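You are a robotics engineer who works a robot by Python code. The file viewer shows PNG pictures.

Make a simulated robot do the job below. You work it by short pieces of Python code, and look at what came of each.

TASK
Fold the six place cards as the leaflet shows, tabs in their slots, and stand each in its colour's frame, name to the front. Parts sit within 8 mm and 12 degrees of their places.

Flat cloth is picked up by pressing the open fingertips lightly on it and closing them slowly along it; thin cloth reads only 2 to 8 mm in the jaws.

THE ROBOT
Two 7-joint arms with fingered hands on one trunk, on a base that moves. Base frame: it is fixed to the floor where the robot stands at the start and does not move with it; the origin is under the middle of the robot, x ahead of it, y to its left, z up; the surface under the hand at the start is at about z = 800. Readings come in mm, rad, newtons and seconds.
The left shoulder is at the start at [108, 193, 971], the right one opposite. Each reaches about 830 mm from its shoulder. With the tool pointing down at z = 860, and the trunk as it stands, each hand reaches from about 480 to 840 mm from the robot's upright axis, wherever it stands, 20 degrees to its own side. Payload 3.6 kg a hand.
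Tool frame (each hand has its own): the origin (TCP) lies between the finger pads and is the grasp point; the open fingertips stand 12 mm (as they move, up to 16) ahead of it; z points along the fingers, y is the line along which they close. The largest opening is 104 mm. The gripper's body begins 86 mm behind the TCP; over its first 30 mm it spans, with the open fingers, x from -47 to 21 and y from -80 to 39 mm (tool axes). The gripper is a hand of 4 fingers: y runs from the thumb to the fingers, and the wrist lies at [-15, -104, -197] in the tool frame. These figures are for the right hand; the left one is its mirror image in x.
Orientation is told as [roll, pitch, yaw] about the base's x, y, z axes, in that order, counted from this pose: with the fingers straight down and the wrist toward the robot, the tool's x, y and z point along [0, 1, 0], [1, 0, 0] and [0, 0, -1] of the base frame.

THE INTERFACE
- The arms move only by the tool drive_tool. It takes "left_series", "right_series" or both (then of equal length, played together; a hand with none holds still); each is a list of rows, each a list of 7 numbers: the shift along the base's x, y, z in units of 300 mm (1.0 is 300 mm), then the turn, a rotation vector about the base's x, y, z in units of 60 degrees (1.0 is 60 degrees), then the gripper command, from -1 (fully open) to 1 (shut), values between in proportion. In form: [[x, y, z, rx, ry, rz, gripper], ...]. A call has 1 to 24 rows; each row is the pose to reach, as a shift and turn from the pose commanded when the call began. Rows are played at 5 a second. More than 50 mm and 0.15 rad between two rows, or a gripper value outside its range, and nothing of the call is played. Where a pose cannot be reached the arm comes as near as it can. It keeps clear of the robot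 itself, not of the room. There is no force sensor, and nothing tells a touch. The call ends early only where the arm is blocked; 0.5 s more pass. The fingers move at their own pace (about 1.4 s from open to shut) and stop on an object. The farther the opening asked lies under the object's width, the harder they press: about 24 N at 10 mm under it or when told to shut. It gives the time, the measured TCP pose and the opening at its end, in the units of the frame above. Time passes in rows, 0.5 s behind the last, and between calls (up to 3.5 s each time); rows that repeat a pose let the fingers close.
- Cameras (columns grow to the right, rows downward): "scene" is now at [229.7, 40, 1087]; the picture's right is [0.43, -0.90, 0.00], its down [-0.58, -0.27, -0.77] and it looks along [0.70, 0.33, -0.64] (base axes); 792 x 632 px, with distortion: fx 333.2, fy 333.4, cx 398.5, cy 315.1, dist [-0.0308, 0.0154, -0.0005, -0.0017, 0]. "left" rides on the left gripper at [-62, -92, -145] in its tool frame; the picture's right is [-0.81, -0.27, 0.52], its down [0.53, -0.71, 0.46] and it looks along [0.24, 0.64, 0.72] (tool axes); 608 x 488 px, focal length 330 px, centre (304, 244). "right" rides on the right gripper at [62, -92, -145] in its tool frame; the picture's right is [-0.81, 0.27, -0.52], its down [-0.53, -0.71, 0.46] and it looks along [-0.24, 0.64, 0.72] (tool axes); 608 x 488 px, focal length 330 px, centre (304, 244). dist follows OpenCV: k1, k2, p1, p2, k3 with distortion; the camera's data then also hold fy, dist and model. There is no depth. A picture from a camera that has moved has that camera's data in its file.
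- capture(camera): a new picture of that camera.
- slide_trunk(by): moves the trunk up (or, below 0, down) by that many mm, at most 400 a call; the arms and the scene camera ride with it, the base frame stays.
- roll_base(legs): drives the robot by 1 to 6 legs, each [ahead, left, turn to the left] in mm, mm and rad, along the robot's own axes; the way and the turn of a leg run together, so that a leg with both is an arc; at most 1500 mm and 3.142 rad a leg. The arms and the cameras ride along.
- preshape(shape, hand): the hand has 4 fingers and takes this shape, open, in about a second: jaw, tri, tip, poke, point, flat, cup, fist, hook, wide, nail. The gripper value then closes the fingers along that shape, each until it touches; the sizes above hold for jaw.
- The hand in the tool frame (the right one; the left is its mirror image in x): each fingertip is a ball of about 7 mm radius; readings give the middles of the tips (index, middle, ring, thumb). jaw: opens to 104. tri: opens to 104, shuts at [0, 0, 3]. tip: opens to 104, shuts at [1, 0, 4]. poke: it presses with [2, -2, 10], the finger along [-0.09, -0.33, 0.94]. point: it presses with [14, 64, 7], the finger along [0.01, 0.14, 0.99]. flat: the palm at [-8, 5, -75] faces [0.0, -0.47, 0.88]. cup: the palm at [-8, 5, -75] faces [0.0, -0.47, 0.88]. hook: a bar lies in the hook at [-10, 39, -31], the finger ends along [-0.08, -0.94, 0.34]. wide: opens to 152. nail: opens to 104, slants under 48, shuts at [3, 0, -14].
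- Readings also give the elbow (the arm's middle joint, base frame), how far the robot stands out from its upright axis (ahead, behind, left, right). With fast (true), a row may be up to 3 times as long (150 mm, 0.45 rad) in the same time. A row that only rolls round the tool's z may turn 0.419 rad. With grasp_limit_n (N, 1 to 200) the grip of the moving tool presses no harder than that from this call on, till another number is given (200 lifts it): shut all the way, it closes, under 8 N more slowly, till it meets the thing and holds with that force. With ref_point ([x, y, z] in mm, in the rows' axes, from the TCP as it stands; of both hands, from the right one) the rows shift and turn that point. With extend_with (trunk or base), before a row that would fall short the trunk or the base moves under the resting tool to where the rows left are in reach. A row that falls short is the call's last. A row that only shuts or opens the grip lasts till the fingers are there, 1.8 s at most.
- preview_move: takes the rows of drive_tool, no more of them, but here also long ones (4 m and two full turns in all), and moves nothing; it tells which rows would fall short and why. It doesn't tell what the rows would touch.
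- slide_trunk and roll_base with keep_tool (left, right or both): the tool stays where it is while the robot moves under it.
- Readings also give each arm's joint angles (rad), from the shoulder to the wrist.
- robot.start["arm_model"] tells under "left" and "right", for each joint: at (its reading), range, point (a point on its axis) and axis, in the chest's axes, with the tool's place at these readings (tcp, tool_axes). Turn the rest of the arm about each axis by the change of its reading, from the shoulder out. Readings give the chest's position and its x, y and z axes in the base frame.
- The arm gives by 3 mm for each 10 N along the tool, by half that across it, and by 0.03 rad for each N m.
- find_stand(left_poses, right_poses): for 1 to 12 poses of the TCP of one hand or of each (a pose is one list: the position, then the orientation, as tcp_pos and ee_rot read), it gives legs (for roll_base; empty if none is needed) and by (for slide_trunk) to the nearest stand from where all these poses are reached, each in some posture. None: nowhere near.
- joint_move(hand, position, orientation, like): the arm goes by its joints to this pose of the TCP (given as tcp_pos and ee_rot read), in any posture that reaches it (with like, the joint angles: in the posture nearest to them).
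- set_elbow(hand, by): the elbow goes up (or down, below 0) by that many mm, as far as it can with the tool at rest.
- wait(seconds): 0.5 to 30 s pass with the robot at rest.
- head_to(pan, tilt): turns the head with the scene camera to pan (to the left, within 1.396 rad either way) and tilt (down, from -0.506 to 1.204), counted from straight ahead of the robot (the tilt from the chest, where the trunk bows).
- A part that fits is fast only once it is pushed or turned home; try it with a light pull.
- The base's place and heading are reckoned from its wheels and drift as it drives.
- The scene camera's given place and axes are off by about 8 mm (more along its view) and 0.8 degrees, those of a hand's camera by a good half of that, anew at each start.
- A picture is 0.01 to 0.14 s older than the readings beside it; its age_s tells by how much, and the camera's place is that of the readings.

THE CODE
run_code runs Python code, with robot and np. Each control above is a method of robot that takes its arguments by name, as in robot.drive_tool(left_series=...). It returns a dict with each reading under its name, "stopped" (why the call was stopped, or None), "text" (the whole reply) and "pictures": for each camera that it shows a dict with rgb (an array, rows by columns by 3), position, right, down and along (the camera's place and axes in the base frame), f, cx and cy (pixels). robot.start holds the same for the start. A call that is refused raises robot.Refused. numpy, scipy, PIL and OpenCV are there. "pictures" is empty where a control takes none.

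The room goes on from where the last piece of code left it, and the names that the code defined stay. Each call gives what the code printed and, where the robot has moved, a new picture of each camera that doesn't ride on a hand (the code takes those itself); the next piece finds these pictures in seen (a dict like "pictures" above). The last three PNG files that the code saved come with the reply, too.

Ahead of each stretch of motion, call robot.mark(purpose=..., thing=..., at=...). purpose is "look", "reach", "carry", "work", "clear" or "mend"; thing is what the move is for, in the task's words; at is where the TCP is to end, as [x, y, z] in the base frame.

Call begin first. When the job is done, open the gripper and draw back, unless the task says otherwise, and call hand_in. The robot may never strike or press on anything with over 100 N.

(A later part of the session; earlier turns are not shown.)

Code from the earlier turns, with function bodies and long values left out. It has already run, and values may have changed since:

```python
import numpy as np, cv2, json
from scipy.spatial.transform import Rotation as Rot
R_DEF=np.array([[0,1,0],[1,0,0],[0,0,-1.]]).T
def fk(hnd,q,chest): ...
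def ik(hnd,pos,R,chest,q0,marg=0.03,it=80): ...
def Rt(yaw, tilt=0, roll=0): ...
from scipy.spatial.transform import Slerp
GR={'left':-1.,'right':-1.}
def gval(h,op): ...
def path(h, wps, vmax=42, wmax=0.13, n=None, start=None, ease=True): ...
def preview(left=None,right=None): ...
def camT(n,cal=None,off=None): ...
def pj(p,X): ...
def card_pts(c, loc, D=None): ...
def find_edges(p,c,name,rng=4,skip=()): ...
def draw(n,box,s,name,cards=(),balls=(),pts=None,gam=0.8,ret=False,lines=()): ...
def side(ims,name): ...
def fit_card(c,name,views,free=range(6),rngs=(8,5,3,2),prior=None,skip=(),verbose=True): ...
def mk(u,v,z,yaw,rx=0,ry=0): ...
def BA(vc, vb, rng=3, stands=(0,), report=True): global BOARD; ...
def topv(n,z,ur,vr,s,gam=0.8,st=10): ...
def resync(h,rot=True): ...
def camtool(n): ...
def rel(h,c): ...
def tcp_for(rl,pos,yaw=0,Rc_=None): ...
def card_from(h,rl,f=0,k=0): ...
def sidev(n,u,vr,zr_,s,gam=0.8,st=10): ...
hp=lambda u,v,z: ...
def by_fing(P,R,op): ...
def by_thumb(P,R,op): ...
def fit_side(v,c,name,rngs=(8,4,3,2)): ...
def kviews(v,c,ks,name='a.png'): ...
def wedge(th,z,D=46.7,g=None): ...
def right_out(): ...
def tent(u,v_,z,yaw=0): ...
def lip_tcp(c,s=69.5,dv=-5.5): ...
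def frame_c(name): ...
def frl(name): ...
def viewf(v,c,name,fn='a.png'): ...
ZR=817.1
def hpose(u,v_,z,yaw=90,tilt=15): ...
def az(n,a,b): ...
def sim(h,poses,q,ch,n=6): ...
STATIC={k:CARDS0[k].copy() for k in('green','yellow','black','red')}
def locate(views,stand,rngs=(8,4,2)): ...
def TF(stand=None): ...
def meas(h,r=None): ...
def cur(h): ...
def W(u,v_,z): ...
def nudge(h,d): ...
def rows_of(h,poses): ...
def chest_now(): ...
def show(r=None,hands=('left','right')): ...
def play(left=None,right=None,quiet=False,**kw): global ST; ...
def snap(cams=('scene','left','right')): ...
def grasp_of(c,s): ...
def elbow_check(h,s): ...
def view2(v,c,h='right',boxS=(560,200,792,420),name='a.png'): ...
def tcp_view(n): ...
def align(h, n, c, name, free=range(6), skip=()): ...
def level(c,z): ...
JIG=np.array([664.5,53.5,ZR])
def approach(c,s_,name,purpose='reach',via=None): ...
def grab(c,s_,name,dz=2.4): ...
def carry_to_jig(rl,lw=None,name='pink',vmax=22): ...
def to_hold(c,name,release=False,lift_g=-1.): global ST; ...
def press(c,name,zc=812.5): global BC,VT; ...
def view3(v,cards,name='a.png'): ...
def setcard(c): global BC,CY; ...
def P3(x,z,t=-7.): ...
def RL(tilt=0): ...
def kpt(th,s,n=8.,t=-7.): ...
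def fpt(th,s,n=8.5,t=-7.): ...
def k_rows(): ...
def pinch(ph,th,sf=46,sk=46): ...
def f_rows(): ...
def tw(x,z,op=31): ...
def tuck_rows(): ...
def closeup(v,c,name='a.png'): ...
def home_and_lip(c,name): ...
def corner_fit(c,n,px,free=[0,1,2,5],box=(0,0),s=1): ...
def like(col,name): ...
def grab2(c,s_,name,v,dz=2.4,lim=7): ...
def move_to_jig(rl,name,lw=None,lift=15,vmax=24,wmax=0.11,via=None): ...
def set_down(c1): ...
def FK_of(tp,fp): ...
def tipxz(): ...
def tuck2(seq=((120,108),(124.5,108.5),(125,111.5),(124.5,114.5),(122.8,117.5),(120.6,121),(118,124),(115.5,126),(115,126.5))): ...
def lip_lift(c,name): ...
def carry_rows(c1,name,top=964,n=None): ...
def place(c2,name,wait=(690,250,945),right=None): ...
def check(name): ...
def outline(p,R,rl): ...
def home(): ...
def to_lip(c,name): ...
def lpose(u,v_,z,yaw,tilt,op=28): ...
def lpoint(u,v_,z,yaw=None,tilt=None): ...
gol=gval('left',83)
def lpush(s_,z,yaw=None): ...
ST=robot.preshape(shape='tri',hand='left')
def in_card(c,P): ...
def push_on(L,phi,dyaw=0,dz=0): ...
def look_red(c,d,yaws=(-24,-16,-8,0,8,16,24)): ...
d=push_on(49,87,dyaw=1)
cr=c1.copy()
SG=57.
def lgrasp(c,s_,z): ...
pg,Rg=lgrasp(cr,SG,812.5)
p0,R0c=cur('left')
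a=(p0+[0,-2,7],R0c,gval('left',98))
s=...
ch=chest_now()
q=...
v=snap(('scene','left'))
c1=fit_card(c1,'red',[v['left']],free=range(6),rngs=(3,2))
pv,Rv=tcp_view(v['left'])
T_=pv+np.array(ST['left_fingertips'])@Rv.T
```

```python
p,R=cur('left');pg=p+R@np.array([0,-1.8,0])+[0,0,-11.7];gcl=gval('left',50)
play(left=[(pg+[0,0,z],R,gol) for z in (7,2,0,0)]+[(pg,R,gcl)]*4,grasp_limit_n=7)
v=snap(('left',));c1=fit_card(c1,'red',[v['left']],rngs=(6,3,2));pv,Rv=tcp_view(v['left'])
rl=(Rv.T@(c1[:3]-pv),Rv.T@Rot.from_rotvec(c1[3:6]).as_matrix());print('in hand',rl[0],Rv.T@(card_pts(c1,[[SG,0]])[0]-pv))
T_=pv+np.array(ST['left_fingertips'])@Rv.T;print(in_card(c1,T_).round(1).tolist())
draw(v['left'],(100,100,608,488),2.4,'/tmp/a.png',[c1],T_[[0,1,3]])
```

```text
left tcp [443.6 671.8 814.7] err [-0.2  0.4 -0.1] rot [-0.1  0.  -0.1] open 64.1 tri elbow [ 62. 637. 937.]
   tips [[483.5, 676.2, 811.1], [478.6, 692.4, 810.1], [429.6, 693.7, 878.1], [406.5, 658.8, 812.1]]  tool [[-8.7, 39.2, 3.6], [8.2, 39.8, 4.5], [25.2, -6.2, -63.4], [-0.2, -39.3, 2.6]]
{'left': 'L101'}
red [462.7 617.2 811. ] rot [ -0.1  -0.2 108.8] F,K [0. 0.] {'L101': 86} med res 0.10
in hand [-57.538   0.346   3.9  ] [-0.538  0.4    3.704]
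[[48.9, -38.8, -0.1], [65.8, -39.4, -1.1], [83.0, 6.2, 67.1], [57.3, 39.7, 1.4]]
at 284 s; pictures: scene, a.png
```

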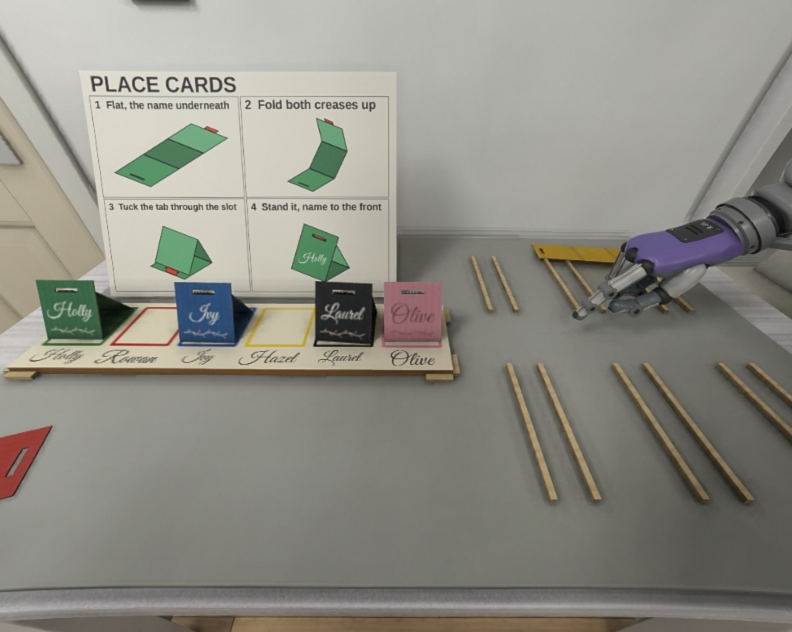

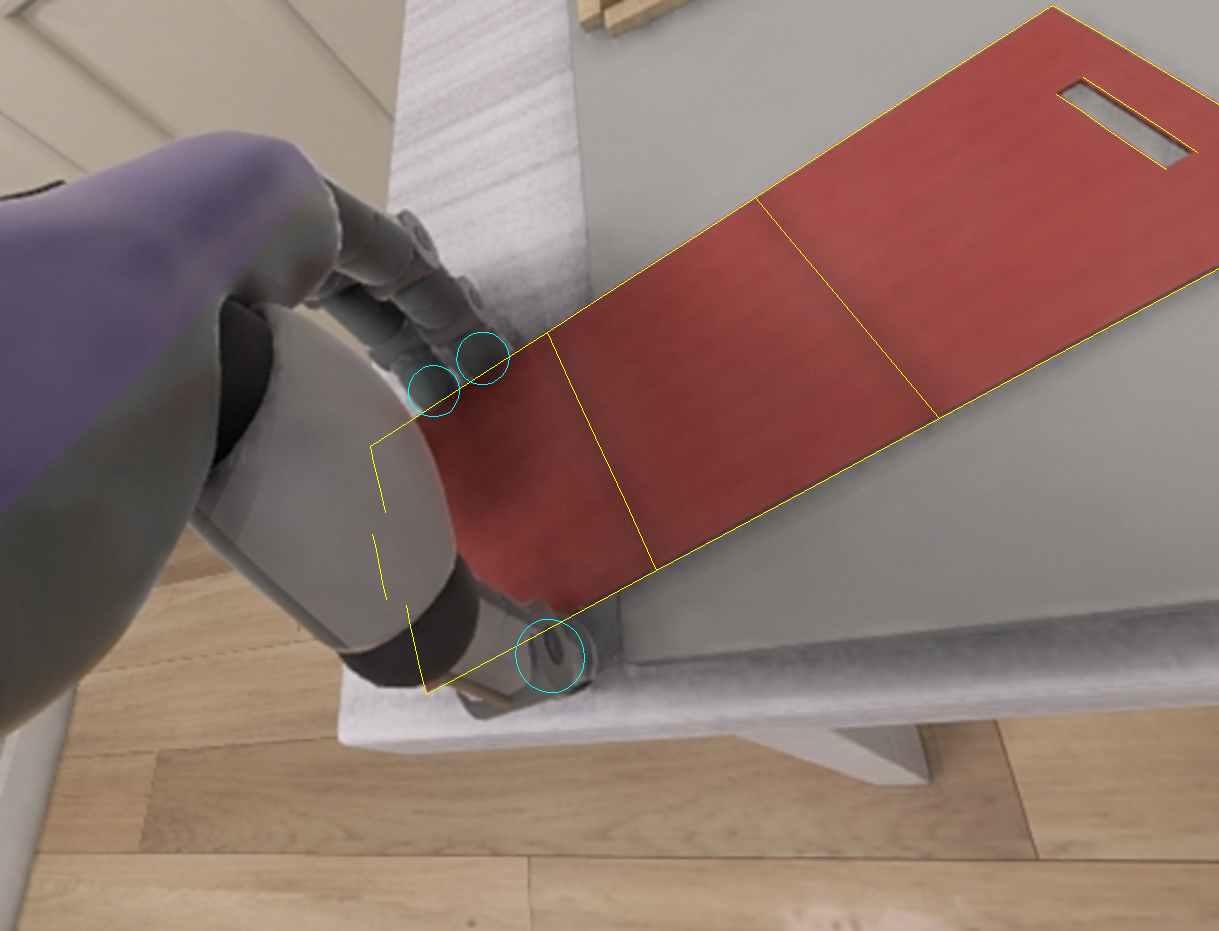

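```python
p,R=cur('left');g74=gval('left',75)
play(left=[(p,R,g74),(p+[0,0,-1.7],R,g74),(p+[0,0,-1.7],R,g74)]+[(p+[0,0,-1.7],R,gcl)]*4,grasp_limit_n=7)
v=snap(('left',));c1=fit_card(c1,'red',[v['left']],rngs=(6,3,2));pv,Rv=tcp_view(v['left'])
rl=(Rv.T@(c1[:3]-pv),Rv.T@Rot.from_rotvec(c1[3:6]).as_matrix());print('in hand',rl[0],Rv.T@(card_pts(c1,[[SG,0]])[0]-pv))
T_=pv+np.array(ST['left_fingertips'])@Rv.T;print(in_card(c1,T_).round(1).tolist())
draw(v['left'],(100,100,608,488),2.4,'/tmp/a.png',[c1],T_[[0,1,3]])
```

```text
left tcp [443.6 671.5 813.1] err [-0.2  0.1 -0. ] rot [-0.2  0.1 -0.1] open 51.9 tri elbow [ 58. 638. 940.]
   tips [[480.3, 674.3, 808.8], [469.0, 689.5, 809.8], [431.0, 694.3, 878.2], [411.7, 660.6, 810.3]]  tool [[-9.2, 35.7, 4.2], [8.9, 29.9, 3.2], [25.5, -4.7, -65.1], [0.1, -33.7, 2.9]]
{'left': 'L102'}
red [463.5 617.5 811.4] rot [  1.   -0.8 105.3] F,K [0. 0.] {'L102': 32} med res 0.24
in hand [-57.398   1.438   0.305] [-0.523  5.006 -0.919]
[[50.2, -31.2, -5.1], [67.9, -24.2, -4.4], [83.7, 11.1, 63.7], [55.1, 38.7, -3.6]]
at 287 s; pictures: scene, a.png
```

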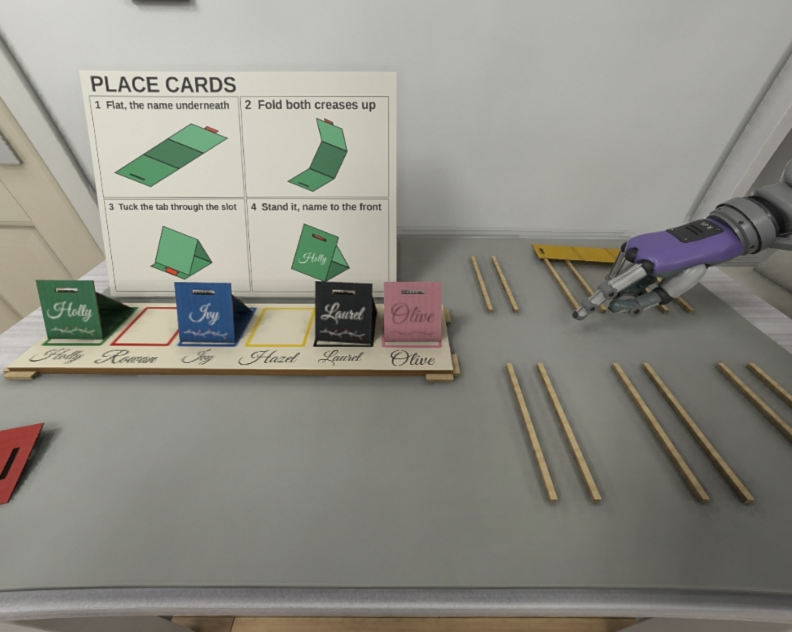

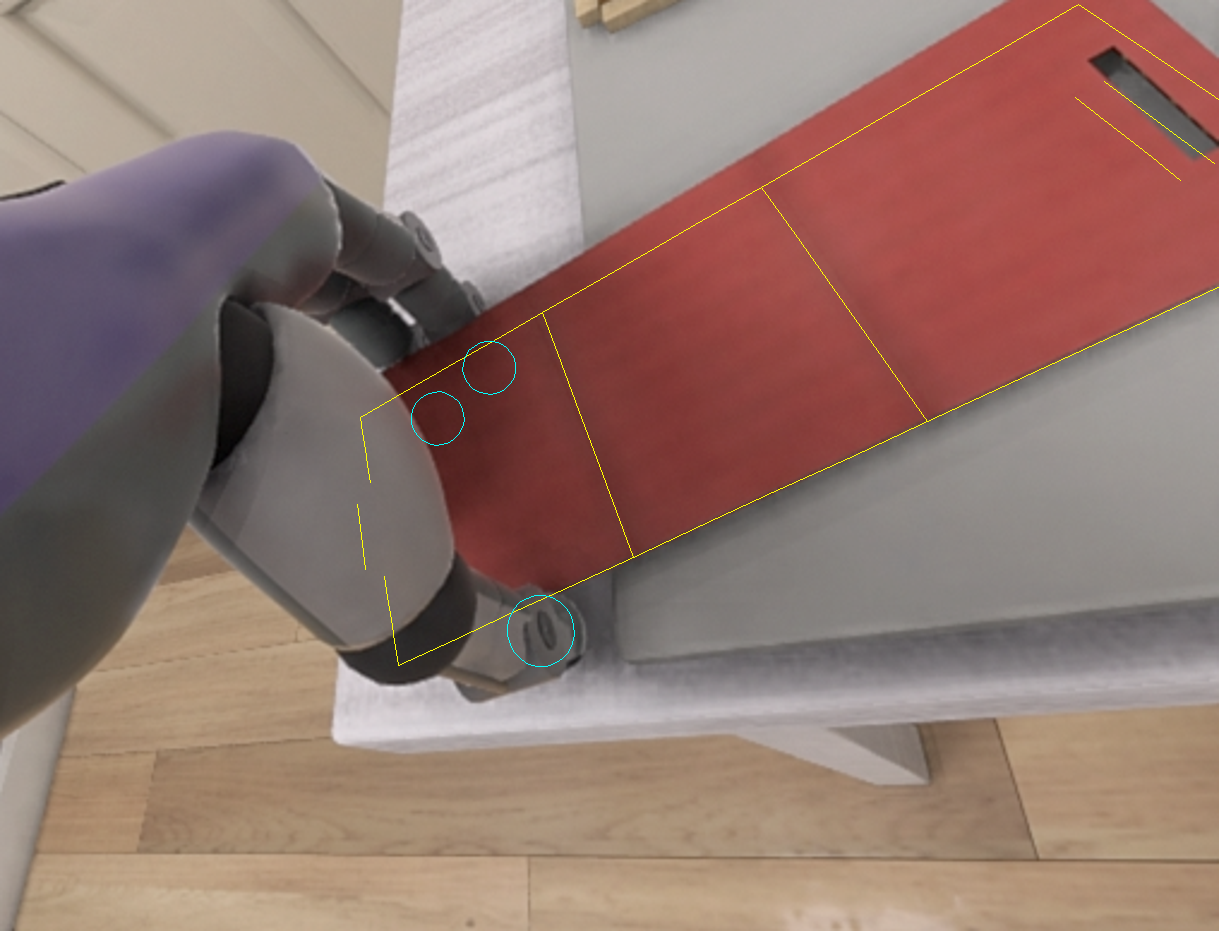

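```python
v=snap(('scene','left'));best=None
for roll in (-6,-10,-14,-18,-22):
  for yw in (105,108):
    cc=mk(463,617.5,811+34*np.sin(np.radians(-roll)),yw,rx=roll)
    cc=fit_card(cc,'red',[v['left']],rngs=(14,8,4,2),verbose=False);n_=len(find_edges(camT(v['left']),cc,'red',1.)[0])
    if best is None or n_>best[0]: best=(n_,cc)
c1=fit_card(best[1],'red',[v['left'],v['scene']],rngs=(3,2));print(best[0],Rot.from_rotvec(c1[3:6]).as_euler('xyz',degrees=True))
pv,Rv=tcp_view(v['left']);T_=pv+np.array(ST['left_fingertips'])@Rv.T;print(in_card(c1,T_).round(1).tolist())
print(card_pts(c1,[(-102,34),(-102,-34),(57,34),(57,-34)]).round(1).tolist())
side([draw(v['left'],(100,60,608,488),2,None,[c1],T_[[0,1,3]],ret=True),draw(v['scene'],(0,400,100,520),7,None,[c1],ret=True)],'/tmp/a.png')
```

```text
{'scene': 'S103', 'left': 'L103'}
red [463.7 616.4 816.9] rot [ -7.9 -10.9 104.5] F,K [0. 0.] {'L103': 82, 'S103': 24} med res 0.18
80 [-11.628  -0.31  104.965]
[[51.4, -28.4, -16.0], [69.1, -21.7, -13.7], [83.8, -0.7, 60.3], [56.0, 39.7, -0.5]]
[[457.8, 509.3, 809.5], [522.2, 526.4, 823.2], [416.8, 662.9, 810.4], [481.1, 680.0, 824.1]]
at 287 s; pictures: a.png
```

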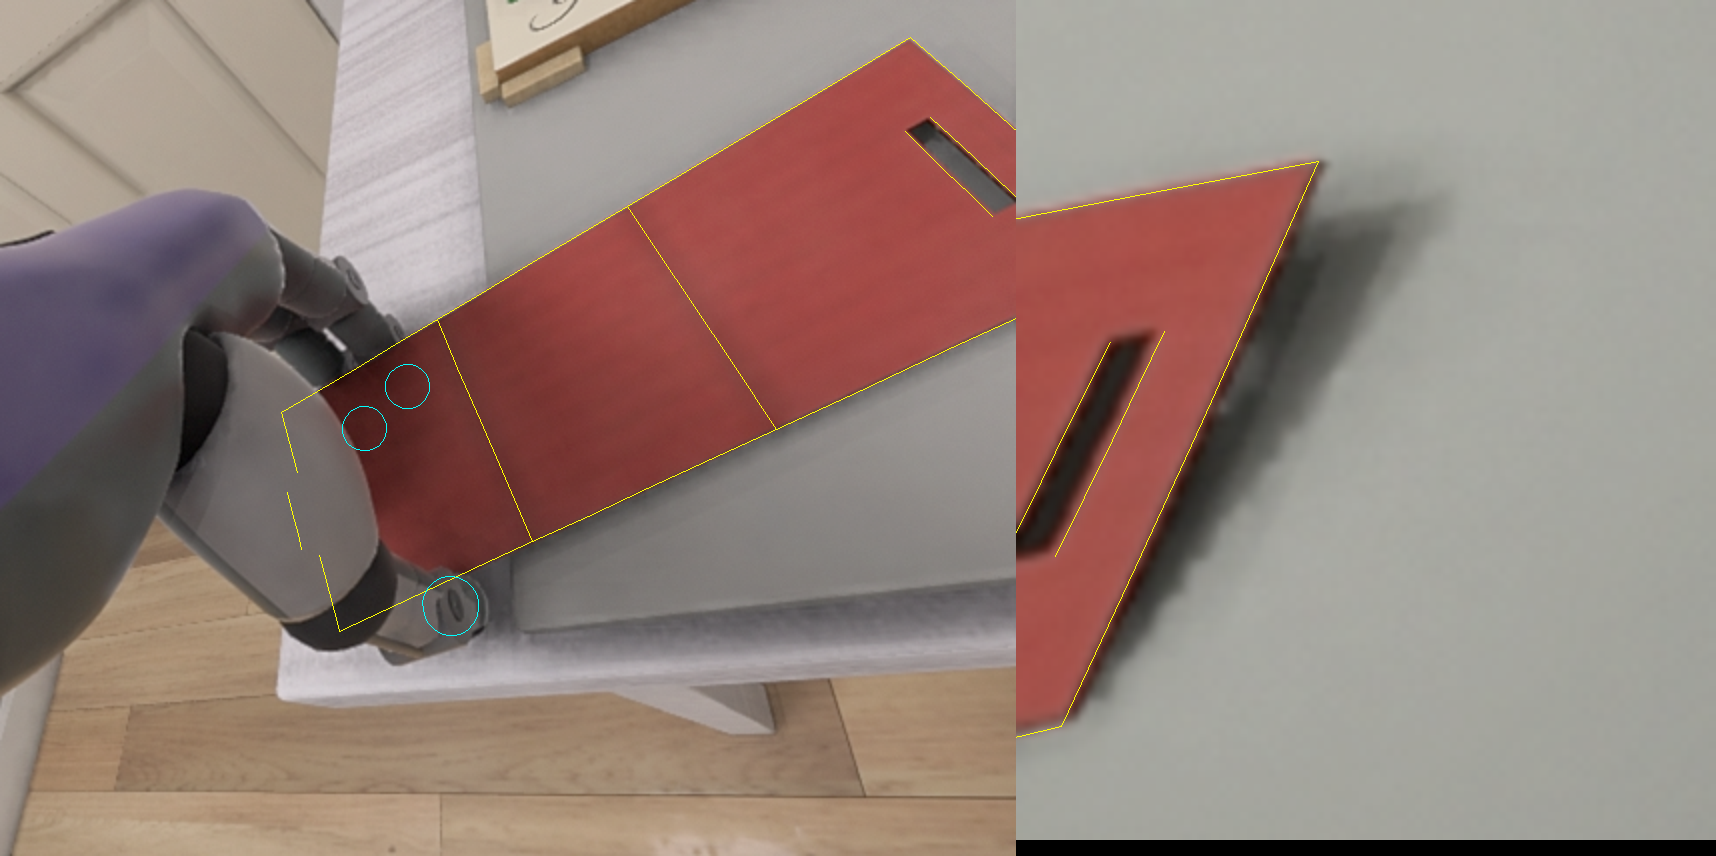

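```python
p,R=cur('left');R2=Rt(16,0.4)
robot.mark(purpose='mend',thing='red place card',at=W(*(p+[0,0,1.4])))
play(left=[(p,R,gval('left',60)),(p,R,gval('left',70)),(p+[0.5,0.3,.7],R,gol),(p+[1.5,0.6,1.4],R2,gol),(p+[1.5,0.6,1.4],R2,gol)])
v=snap(('scene','left'));c1=fit_card(mk(463.5,617,811,105),'red',[v['left']],free=[0,1,2,5],rngs=(12,8,4,2));c1=fit_card(c1,'red',[v['left']],rngs=(3,2))
pv,Rv=tcp_view(v['left']);print('in hand',Rv.T@(card_pts(c1,[[SG,0]])[0]-pv))
T_=pv+np.array(ST['left_fingertips'])@Rv.T;print(in_card(c1,T_).round(1).tolist())
draw(v['left'],(100,100,608,488),2.4,'/tmp/a.png',[c1],T_[[0,1,3]])
```

```text
left tcp [445.8 671.5 813.6] err [ 0.5 -0.4 -0.9] rot [ 0.1 -0.  -0.3] open 81.0 tri elbow [ 60. 638. 932.]
   tips [[495.7, 676.5, 810.1], [490.1, 691.8, 810.2], [432.6, 693.5, 870.5], [398.1, 658.2, 810.2]]  tool [[-8.7, 49.3, 3.9], [7.5, 48.1, 3.8], [24.8, -6.3, -56.9], [0.1, -49.6, 3.0]]
{'scene': 'S104', 'left': 'L104'}
red [460.1 616.9 810.4] rot [  0.    0.  107.3] F,K [0. 0.] {'L104': 88} med res 0.08
red [460.4 616.9 809.9] rot [ -0.3  -0.2 107.3] F,K [0. 0.] {'L104': 88} med res 0.08
in hand [-0.064 -1.994  3.423]
[[47.0, -51.1, -0.4], [63.3, -50.3, -0.3], [81.8, 3.8, 60.4], [58.4, 47.6, 0.3]]
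at 290 s; pictures: scene, a.png
```

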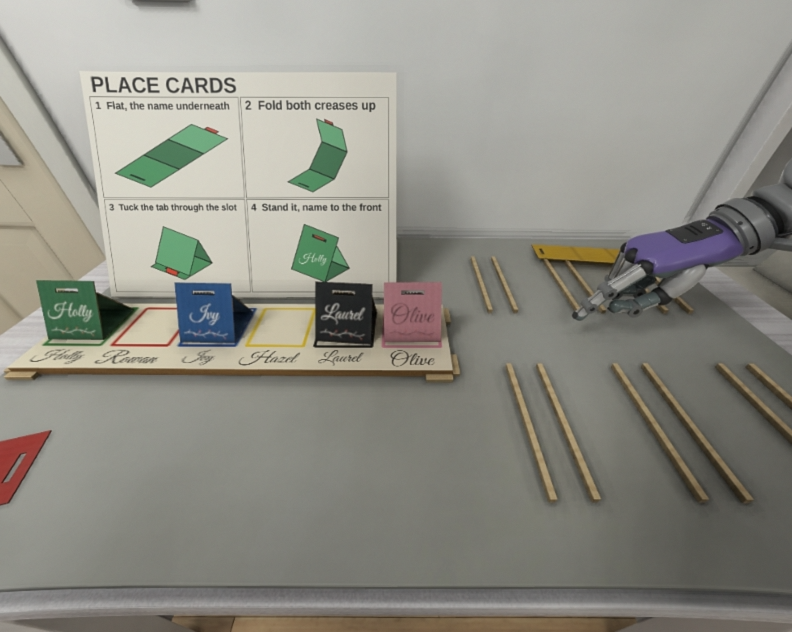

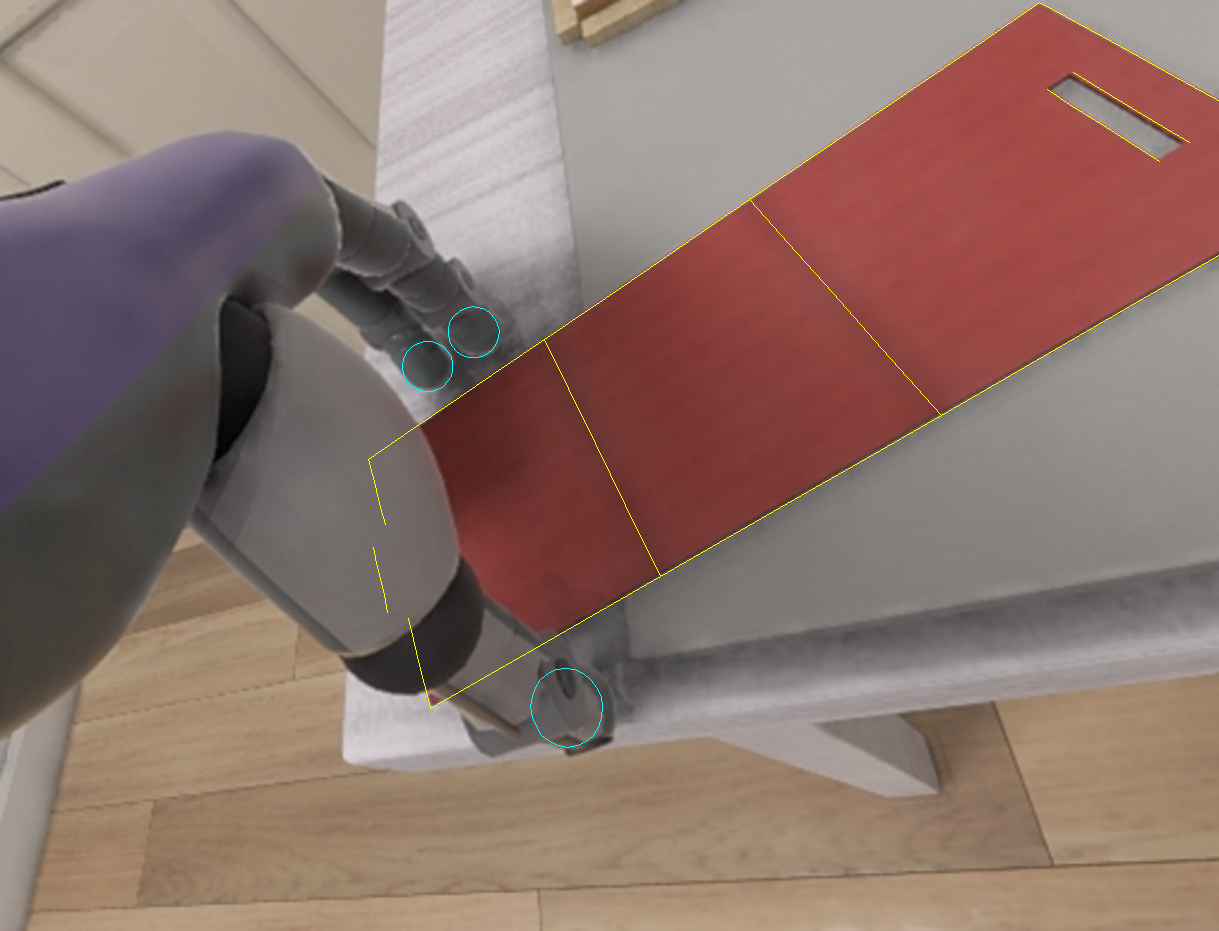

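```python
p,R=cur('left');pg=p+R@np.array([0,-1.6,0])+[0,0,0.1];R2=Rt(17.4,0.4)
robot.mark(purpose='reach',thing='red place card',at=W(*pg))
play(left=[(pg,R2,gol)]+[(pg,R2,gcl)]*4,grasp_limit_n=7)
v=snap(('left',));c1=fit_card(c1,'red',[v['left']],rngs=(6,3,2));pv,Rv=tcp_view(v['left'])
rl=(Rv.T@(c1[:3]-pv),Rv.T@Rot.from_rotvec(c1[3:6]).as_matrix());print('in hand',rl[0],Rv.T@(card_pts(c1,[[SG,0]])[0]-pv))
T_=pv+np.array(ST['left_fingertips'])@Rv.T;print(in_card(c1,T_).round(1).tolist())
draw(v['left'],(100,100,608,488),2.4,'/tmp/a.png',[c1],T_[[0,1,3]])
```

```text
left tcp [443.7 670.6 812.2] err [-0.1 -0.9 -2.4] rot [ 0.2 -0.1 -0.2] open 62.5 tri elbow [ 60. 636. 934.]
   tips [[481.9, 673.6, 808.2], [477.9, 690.8, 809.0], [429.7, 692.6, 875.0], [404.3, 658.2, 808.6]]  tool [[-8.5, 37.3, 4.4], [9.1, 38.6, 3.6], [25.2, -6.2, -62.8], [-0.2, -41.3, 3.2]]
{'left': 'L105'}
red [459.8 615.6 810.5] rot [ -0.5  -0.1 107.2] F,K [0. 0.] {'L105': 87} med res 0.10
in hand [-56.892  -1.291   3.498] [ 0.108 -1.329  3.771]
[[48.4, -38.6, -0.5], [66.0, -39.9, 0.3], [81.8, 5.1, 66.7], [56.7, 40.0, 0.4]]
at 292 s; pictures: scene, a.png
```

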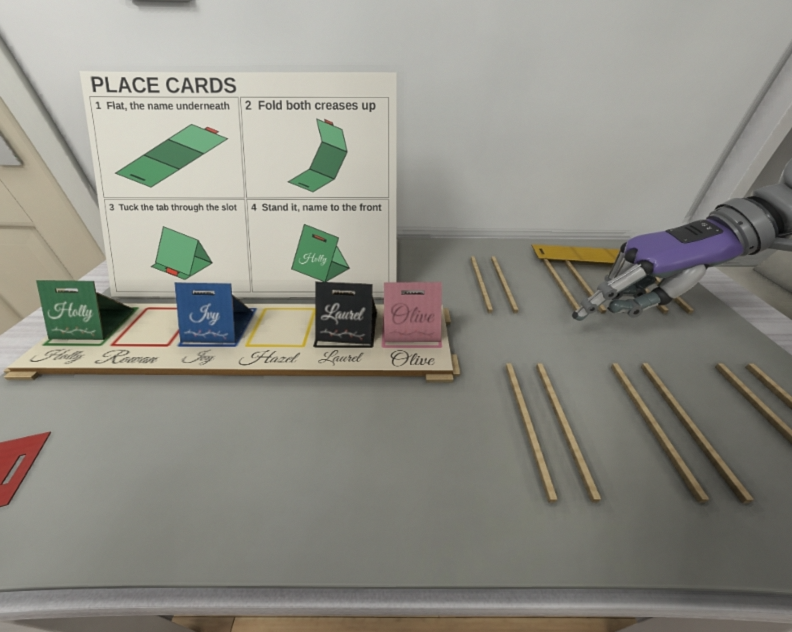

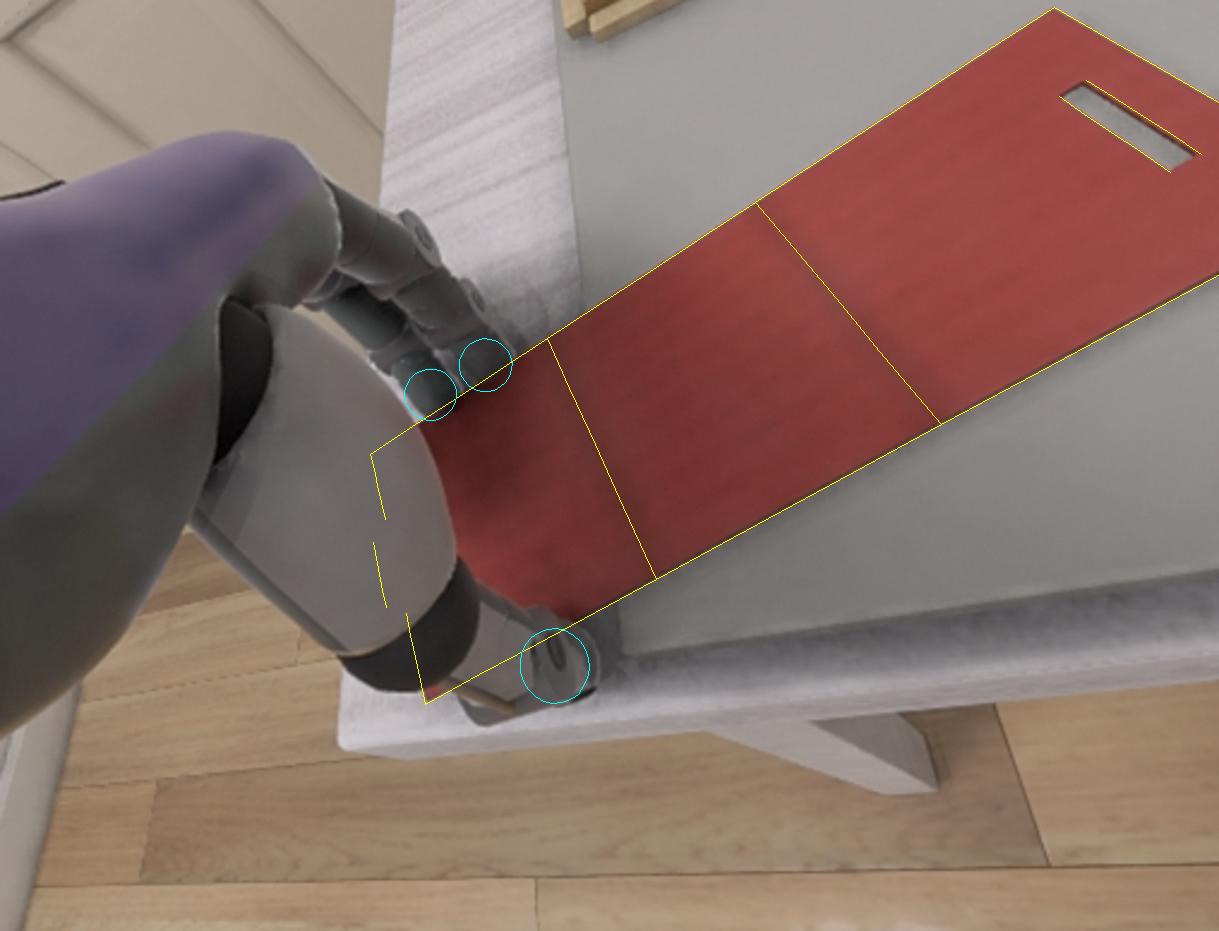

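```python
p,R=cur('left');pt,Rj=tcp_for(rl,JIG)
robot.mark(purpose='carry',thing='red place card',at=W(*pt))
play(left=[(p+[0,0,z],R,gcl) for z in (2,6,12,18,22)])
def inhand(c):
    v=snap(('left',));best=None
    for pitch in (0,-3,-6):
        cc=np.r_[c[:3],(Rot.from_rotvec(c[3:6])*Rot.from_euler('y',pitch,degrees=True)).as_rotvec(),0,0];cc[:3]+=card_pts(c,[[SG,0]])[0]-card_pts(cc,[[SG,0]])[0]
        cc=fit_card(cc,'red',[v['left']],rngs=(12,6,3,2),verbose=False);n_=len(find_edges(camT(v['left']),cc,'red',1.)[0])
        if best is None or n_>best[0]: best=(n_,cc)
    c1=fit_card(best[1],'red',[v['left']],rngs=(2,));pv,Rv=tcp_view(v['left'])
    rl=(Rv.T@(c1[:3]-pv),Rv.T@Rot.from_rotvec(c1[3:6]).as_matrix());print('in hand',rl[0],Rv.T@(card_pts(c1,[[SG,0]])[0]-pv),'euler',Rot.from_rotvec(c1[3:6]).as_euler('xyz',degrees=True).round(1))
    print(card_pts(c1,[(-102,34),(-102,-34),(57,34),(57,-34)]).round(1).tolist())
    T_=pv+np.array(ST['left_fingertips'])@Rv.T
    draw(v['left'],(100,60,608,488),2.2,'/tmp/a.png',[c1],T_[[0,1,3]]);return v,c1,rl
c1[2]+=22;v,c1,rl=inhand(c1)
```

```text
left tcp [442.7 671.8 835.2] err [-1.   0.3 -1.4] rot [ 0.  -0.1 -0.1] open 62.5 tri elbow [ 64. 639. 941.]
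   tips [[480.9, 674.8, 831.1], [476.9, 691.9, 831.9], [431.1, 694.2, 900.1], [403.4, 659.3, 831.6]]  tool [[-8.5, 37.3, 4.4], [9.1, 38.6, 3.6], [24.9, -3.9, -64.9], [-0.2, -41.3, 3.2]]
{'left': 'L106'}
red [459.6 616.  830.3] rot [  1.1  -0.6 107.4] F,K [0. 0.] {'L106': 86} med res 0.11
in hand [-57.203  -0.942   4.848] [-0.212 -1.089  3.84 ] euler [  0.1  -1.1 107.4]
[[457.6, 508.5, 828.5], [522.5, 528.8, 828.3], [410.1, 660.2, 831.4], [475.0, 680.5, 831.3]]
at 293 s; pictures: scene, a.png
```

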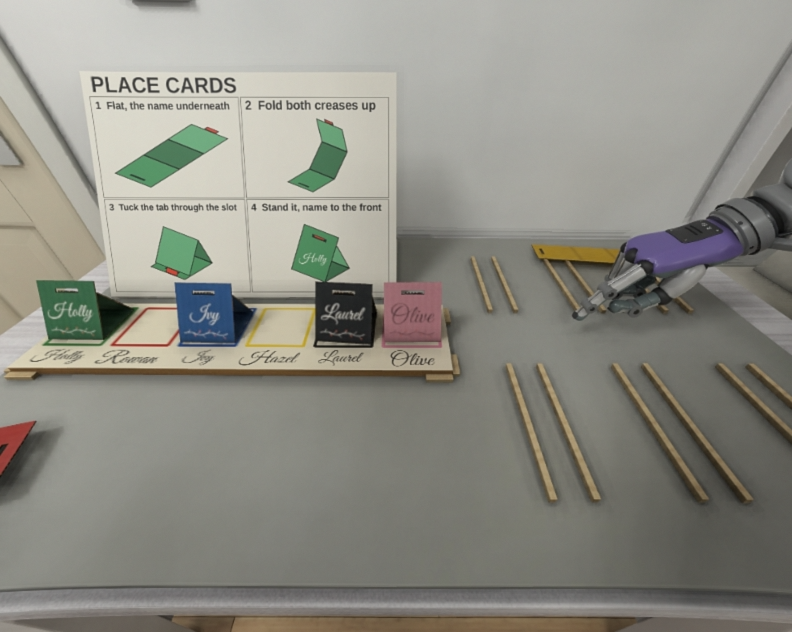

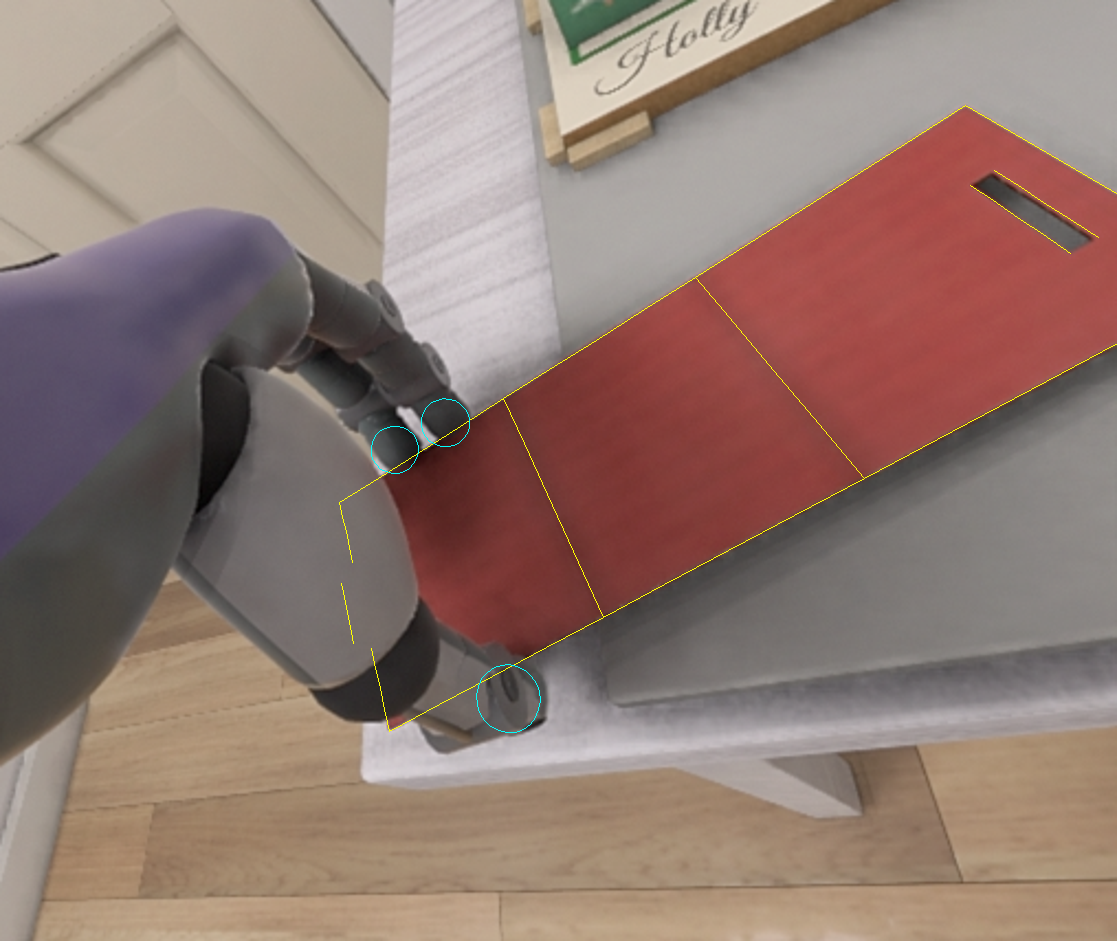

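```python
rl0=(rl[0].copy(),rl[1].copy());pt,Rj=tcp_for(rl,JIG);print(pt,Rot.from_matrix(Rj@R_DEF.T).as_euler('xyz',degrees=True))
p0,R0c=cur('left');mid=Slerp([0,1],Rot.from_matrix([R0c,Rj]));M_=lambda x:mid(x).as_matrix()
wp=[((475,590,838),M_(.16),gcl),((520,420,838),M_(.5),gcl),((545,230,838),M_(.8),gcl),((575,100,838),M_(.96),gcl),((640,57,837),Rj,gcl),((pt[0]-14,pt[1],834),Rj,gcl),(pt+[0,0,6],Rj,gcl)]
l=path('left',wp,n=23)
pr,Rr=cur('right');r_=[(pr,Rr,-1.)]*12+path('right',[hpose(664,-62,858)],n=6)
q=np.array(ST['left_joint angles']);ch=chest_now()
for p_,R_,g_ in l:
    q,e=ik('left',p_,R_,ch,q,marg=0.0,it=60);P_=fk('left',q,ch)[2]
    o=np.vstack([outline(p_,R_,rl)]+[p_+R_@np.array([x,y,-30]) for x in (-24,47) for y in (-60,65)]);d=np.hypot(np.maximum(np.abs(o[:,0]-667)-31,0),np.maximum(141-o[:,1],0))
    print(p_.round(),'elbow',P_[3].round(),'err %.1f'%e,'q4 %.2f'%q[3],'to tents %.0f'%d.min(),'min u %.0f'%o[:,0].min())
print(len(l));elbow_check('right',r_);preview(left=l,right=r_+[r_[-1]]*(len(l)-len(r_)))
```

```text
[721.777  52.45  820.947] [ -1.012  -0.596 -90.147]
[452. 653. 837.] elbow [ 71. 643. 940.] err 0.0 q4 2.27 to tents 115 min u 382
[460. 631. 838.] elbow [ 80. 648. 942.] err 0.0 q4 2.30 to tents 108 min u 394
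[469. 607. 838.] elbow [ 91. 653. 943.] err 0.0 q4 2.33 to tents 100 min u 406
[478. 581. 838.] elbow [104. 659. 946.] err 0.0 q4 2.36 to tents 92 min u 417
[486. 554. 838.] elbow [120. 666. 949.] err 0.0 q4 2.39 to tents 79 min u 424
[495. 525. 838.] elbow [140. 672. 954.] err 0.0 q4 2.41 to tents 67 min u 423
[503. 495. 838.] elbow [163. 678. 959.] err 0.0 q4 2.42 to tents 55 min u 415
[511. 464. 838.] elbow [191. 682. 966.] err 0.0 q4 2.43 to tents 46 min u 407
[518. 429. 838.] elbow [223. 683. 974.] err 0.0 q4 2.43 to tents 37 min u 399
[524. 392. 838.] elbow [260. 681. 983.] err 0.0 q4 2.43 to tents 32 min u 393
[530. 352. 838.] elbow [302. 672. 992.] err 0.0 q4 2.42 to tents 28 min u 387
[534. 310. 838.] elbow [ 346.  656. 1000.] err 0.0 q4 2.38 to tents 26 min u 384
[539. 268. 838.] elbow [ 388.  633. 1007.] err 0.0 q4 2.33 to tents 25 min u 382
[545. 228. 838.] elbow [ 426.  604. 1012.] err 0.0 q4 2.25 to tents 23 min u 384
[552. 186. 838.] elbow [ 459.  570. 1015.] err 0.0 q4 2.16 to tents 21 min u 389
[560. 146. 838.] elbow [ 485.  533. 1016.] err 0.0 q4 2.05 to tents 38 min u 397
[570. 111. 838.] elbow [ 504.  499. 1014.] err 0.0 q4 1.93 to tents 26 min u 408
[586.  86. 838.] elbow [ 516.  469. 1010.] err 0.0 q4 1.79 to tents 5 min u 426
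[617.  65. 837.] elbow [ 525.  439. 1005.] err 0.0 q4 1.60 to tents 15 min u 457
[647.  56. 837.] elbow [530. 416. 999.] err 0.0 q4 1.42 to tents 25 min u 487
[675.  54. 836.] elbow [533. 397. 996.] err 0.0 q4 1.25 to tents 27 min u 516
[701.  53. 835.] elbow [534. 377. 994.] err 0.0 q4 1.08 to tents 28 min u 542
[722.  52. 827.] elbow [534. 359. 989.] err 0.1 q4 0.93 to tents 28 min u 562
23
right rows 18 ik err 0.1 elbow to rack 127 [ 414. -258.  923.] min z 916 wrist to rack 110
every row is in reach
left fingertips at the last pose, as now bent (base frame): [[704.0, 114.0, 823.0], [722.0, 117.0, 822.0], [733.0, 162.0, 891.0], [702.0, 194.0, 823.0]]
right fingertips at the last pose, as now bent (base frame): [[667.0, 32.0, 857.0], [702.0, -45.0, 895.0], [717.0, -47.0, 899.0], [669.0, -5.0, 875.0]]
at 293 s; pictures: scene
```

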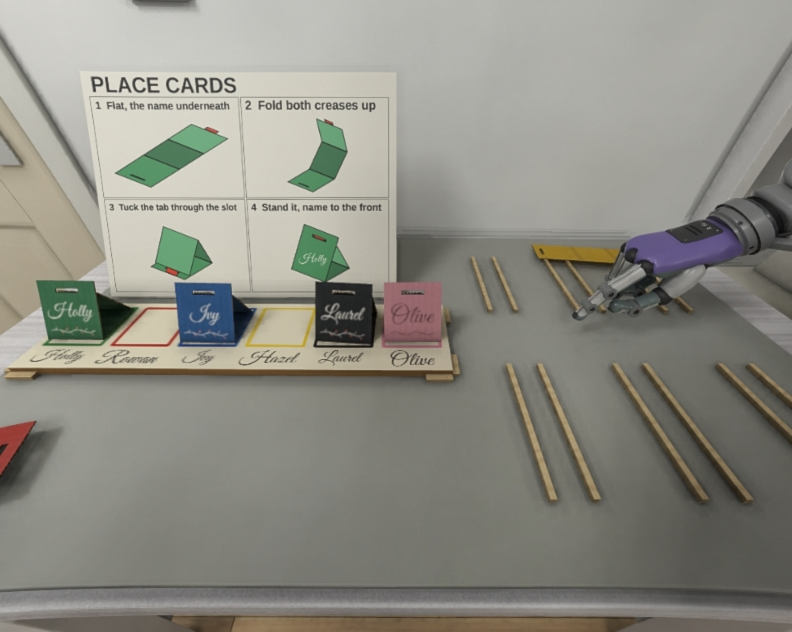

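```python
wp=[((472,590,838),M_(.16),gcl),((510,420,838),M_(.5),gcl),((530,230,838),M_(.8),gcl),((555,92,838),M_(.97),gcl),((622,53,837),Rj,gcl),((pt[0]-14,pt[1],834),Rj,gcl),(pt+[0,0,6],Rj,gcl)]
l=path('left',wp,n=23);q=np.array(ST['left_joint angles']);dm=[];em=0;q4=0
for p_,R_,g_ in l:
    q,e=ik('left',p_,R_,ch,q,marg=0.0,it=60);em=max(em,e);q4=max(q4,q[3])
    o=np.vstack([outline(p_,R_,rl)]+[p_+R_@np.array([x,y,-30]) for x in (-24,47) for y in (-60,65)]);dm.append(np.hypot(np.maximum(np.abs(o[:,0]-667)-31,0),np.maximum(141-o[:,1],0)).min())
print(len(l),min(dm),em,q4);assert min(dm)>20 and em<1 and len(l)<=23
play(left=l+[l[-1]],right=r_)
STATIC.pop('red',None)
v=snap();c1=fit_card(card_from('left',rl),'red',[v['left'],v['scene']],rngs=(10,6,3,2));pv,Rv=tcp_view(v['left'])
print('in hand',Rv.T@(card_pts(c1,[[SG,0]])[0]-pv));print(card_pts(c1,[(-102,34),(-102,-34),(57,34),(57,-34)]).round(1).tolist())
view2(v,c1,h='left',boxS=(420,220,680,460),name='/tmp/a.png')
```

```text
23 16.077484814126244 0.053866649761791105 2.4629457711111953
Traceback (most recent call last):
  File "code152", line 6, in <module>
    print(len(l),min(dm),em,q4);assert min(dm)>20 and em<1 and len(l)<=23
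                                       ^^^^^^^^^^^^^^^^^^^^^^^^^^^^^^^^^^
AssertionError
at 293 s; pictures: none, as the robot has not moved
```

```python
wp=[((472,590,838),M_(.16),gcl),((508,420,838),M_(.5),gcl),((525,230,838),M_(.8),gcl),((545,88,838),M_(.97),gcl),((605,50,837),Rj,gcl),((pt[0]-14,pt[1],834),Rj,gcl),(pt+[0,0,6],Rj,gcl)]
l=path('left',wp,n=23);q=np.array(ST['left_joint angles']);dm=[];em=0;q4=0
for p_,R_,g_ in l:
    q,e=ik('left',p_,R_,ch,q,marg=0.0,it=60);em=max(em,e);q4=max(q4,q[3])
    o=np.vstack([outline(p_,R_,rl)]+[p_+R_@np.array([x,y,-30]) for x in (-24,47) for y in (-60,65)]);dm.append(np.hypot(np.maximum(np.abs(o[:,0]-667)-31,0),np.maximum(141-o[:,1],0)).min())
print(len(l),min(dm),em,q4);assert min(dm)>20 and em<1 and len(l)<=23
preview(left=l)
play(left=l+[l[-1]],right=r_)
STATIC.pop('red',None)
v=snap();c1=fit_card(card_from('left',rl),'red',[v['left'],v['scene']],rngs=(10,6,3,2));pv,Rv=tcp_view(v['left'])
print('in hand',Rv.T@(card_pts(c1,[[SG,0]])[0]-pv));print(card_pts(c1,[(-102,34),(-102,-34),(57,34),(57,-34)]).round(1).tolist())
view2(v,c1,h='left',boxS=(420,220,680,460),name='/tmp/a.png')
```

```text
23 24.97054003913825 0.055539898347751734 2.47099398994131
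every row is in reach
left fingertips at the last pose, as now bent (base frame): [[704.0, 114.0, 823.0], [722.0, 117.0, 822.0], [733.0, 162.0, 891.0], [702.0, 194.0, 823.0]]
left tcp [720.7  50.6 824.9] err [-1.1 -1.8 -2. ] rot [-0.1  0.3 -0.1] open 62.5 tri elbow [537. 354. 984.]
   tips [[711.0, 13.5, 821.4], [729.6, 11.9, 821.6], [747.1, 55.3, 889.2], [720.6, 91.9, 821.2]]  tool [[-9.5, 37.1, 4.2], [9.1, 38.6, 3.6], [24.9, -3.9, -64.9], [-0.2, -41.3, 3.2]]
right tcp [ 678.9 -122.4  841.9] err [ 0.9  0.6 -0.5] rot [ 0.1 -0.  -0.2] open 95.8 point elbow [ 414. -257.  927.]
   tips [[664.7, -62.8, 857.8], [688.9, -143.9, 895.0], [703.6, -148.5, 899.2], [662.0, -99.7, 876.3]]  tool [[14.4, 61.6, 0.1], [-10.0, -6.9, -56.9], [-24.7, -10.2, -62.1], [17.0, 30.8, -27.3]]
{'scene': 'S107', 'left': 'L107', 'right': 'R107'}
red [665.4  51.1 822.7] rot [ 0.3 -0.1 -0.3] F,K [0. 0.] {'L107': 86, 'S107': 115} med res 0.18
in hand [ 0.252 -0.718  4.074]
[[563.6, 85.6, 822.7], [563.3, 17.6, 822.4], [722.6, 84.8, 823.0], [722.3, 16.8, 822.7]]
at 298 s; pictures: scene, a.png
```

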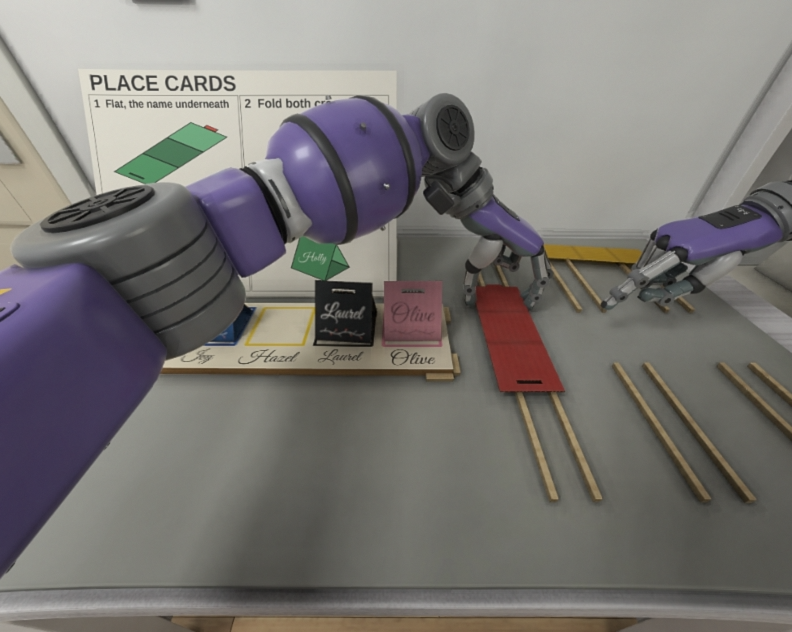

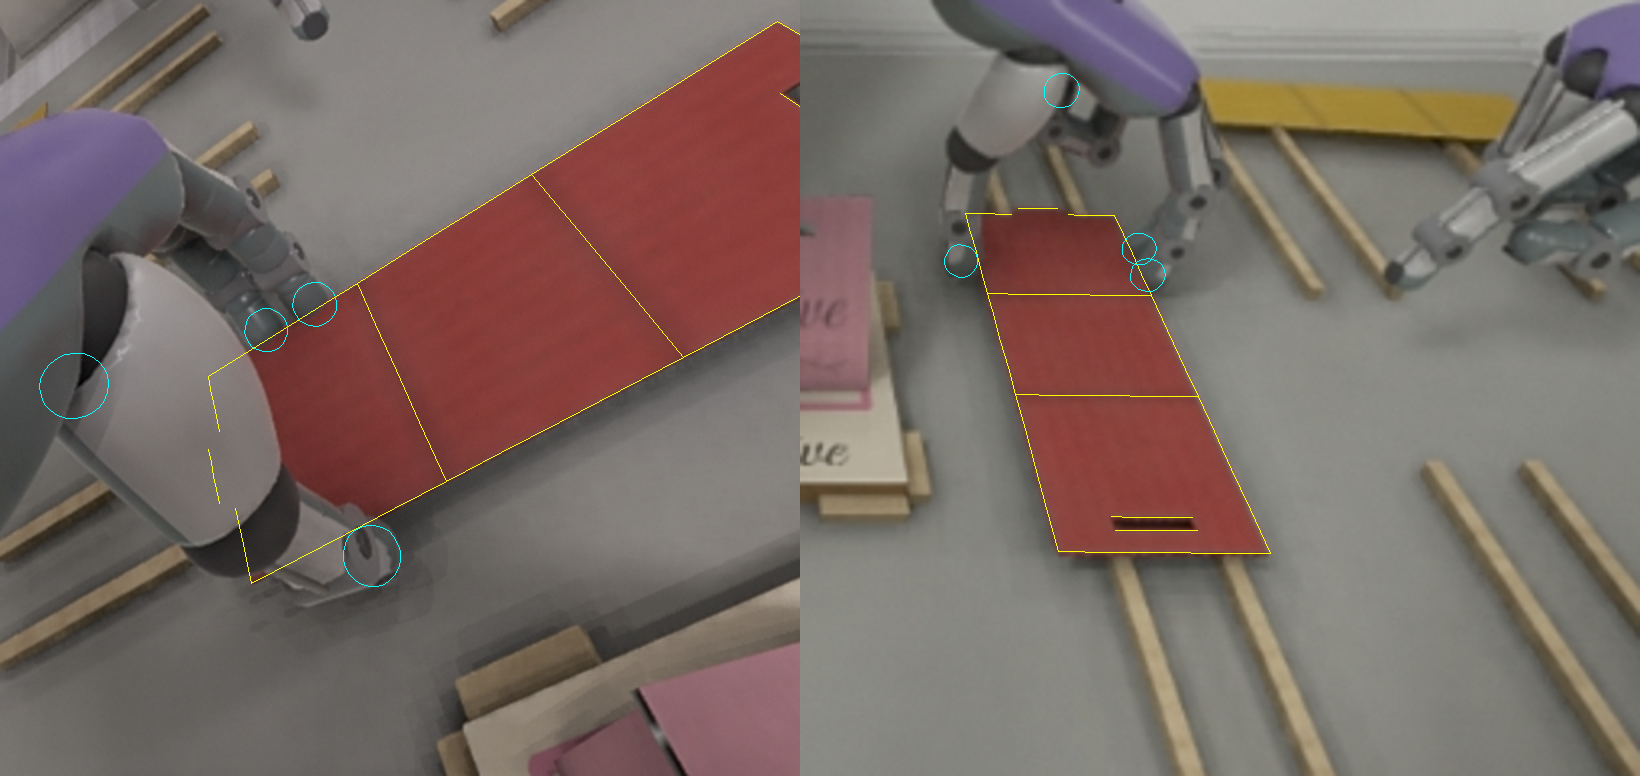

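```python
p,R=cur('left');d=np.array([-1.6,2.8,-5.4])
play(left=[(p+d*[.7,.7,.5],R,gcl),(p+d,R,gcl),(p+d,R,gcl),(p+d,R,gol),(p+d,R,gol)],quiet=True)
c=mk(663.8,53.9,ZR,0);setcard(c);hv=by_fing(P3(101.5,15.5+25),Rt(0),56)
robot.mark(purpose='reach',thing='red place card',at=W(*hv[0]))
p,R=cur('left')
l=path('left',[(p+[0,0,18],R,gol),(p+[4,-3,38],Rt(-65),gol),(hv[0]+[0,0,14],Rt(0),gol)],vmax=20,wmax=0.14)
pr,Rr=cur('right');r_=[(pr,Rr,-1.)]*(len(l)-6)+path('right',[hpose(c[0],22,850)],n=6)
elbow_check('right',r_);play(left=l,right=r_,quiet=True)
ST=robot.preshape(shape='jaw',hand='left');GR['left']=-1.;show()
v=snap();c=fit_card(c,'red',list(v.values()),free=[0,1,5],rngs=(6,3,2));fit_card(c,'red',[v['right']],free=[0,1,2,5],rngs=(4,2))
view3(v,[c],'/tmp/a.png')
```

```text
right rows 14 ik err 0.3 elbow to rack 128 [ 416. -257.  924.] min z 910 wrist to rack 110
left tcp [730.4  45.6 868.5] err [ 0.1 -1.3 -0.2] rot [-0.2  0.1  0.2] open 100.6 jaw elbow [ 515.  330. 1072.]
   tips [[789.0, 40.0, 865.5], [787.4, 56.8, 864.9], [780.7, 72.4, 866.3], [670.9, 45.5, 866.5]]  tool [[-5.8, 58.6, 2.9], [11.0, 57.0, 3.5], [26.6, 50.4, 2.0], [0.1, -59.5, 2.1]]
right tcp [677.2 -39.  835.8] err [-0.6 -0.   1.4] rot [ 0.1 -0.  -0.2] open 95.8 point elbow [ 422. -248.  908.]
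   tips [[663.0, 20.6, 851.7], [687.1, -60.5, 888.9], [701.8, -65.0, 893.1], [660.2, -16.3, 870.2]]  tool [[14.4, 61.6, 0.1], [-10.0, -6.9, -56.9], [-24.7, -10.2, -62.1], [17.0, 30.8, -27.3]]
{'scene': 'S108', 'left': 'L108', 'right': 'R108'}
red [665.2  54.9 817.1] rot [ 0.   0.  -0.2] F,K [0. 0.] {'S108': 124, 'L108': 45, 'R108': 71} med res 0.23
red [664.5  56.7 815.8] rot [ 0.   0.  -0.4] F,K [0. 0.] {'R108': 70} med res 0.07
at 304 s; pictures: scene, a.png
```

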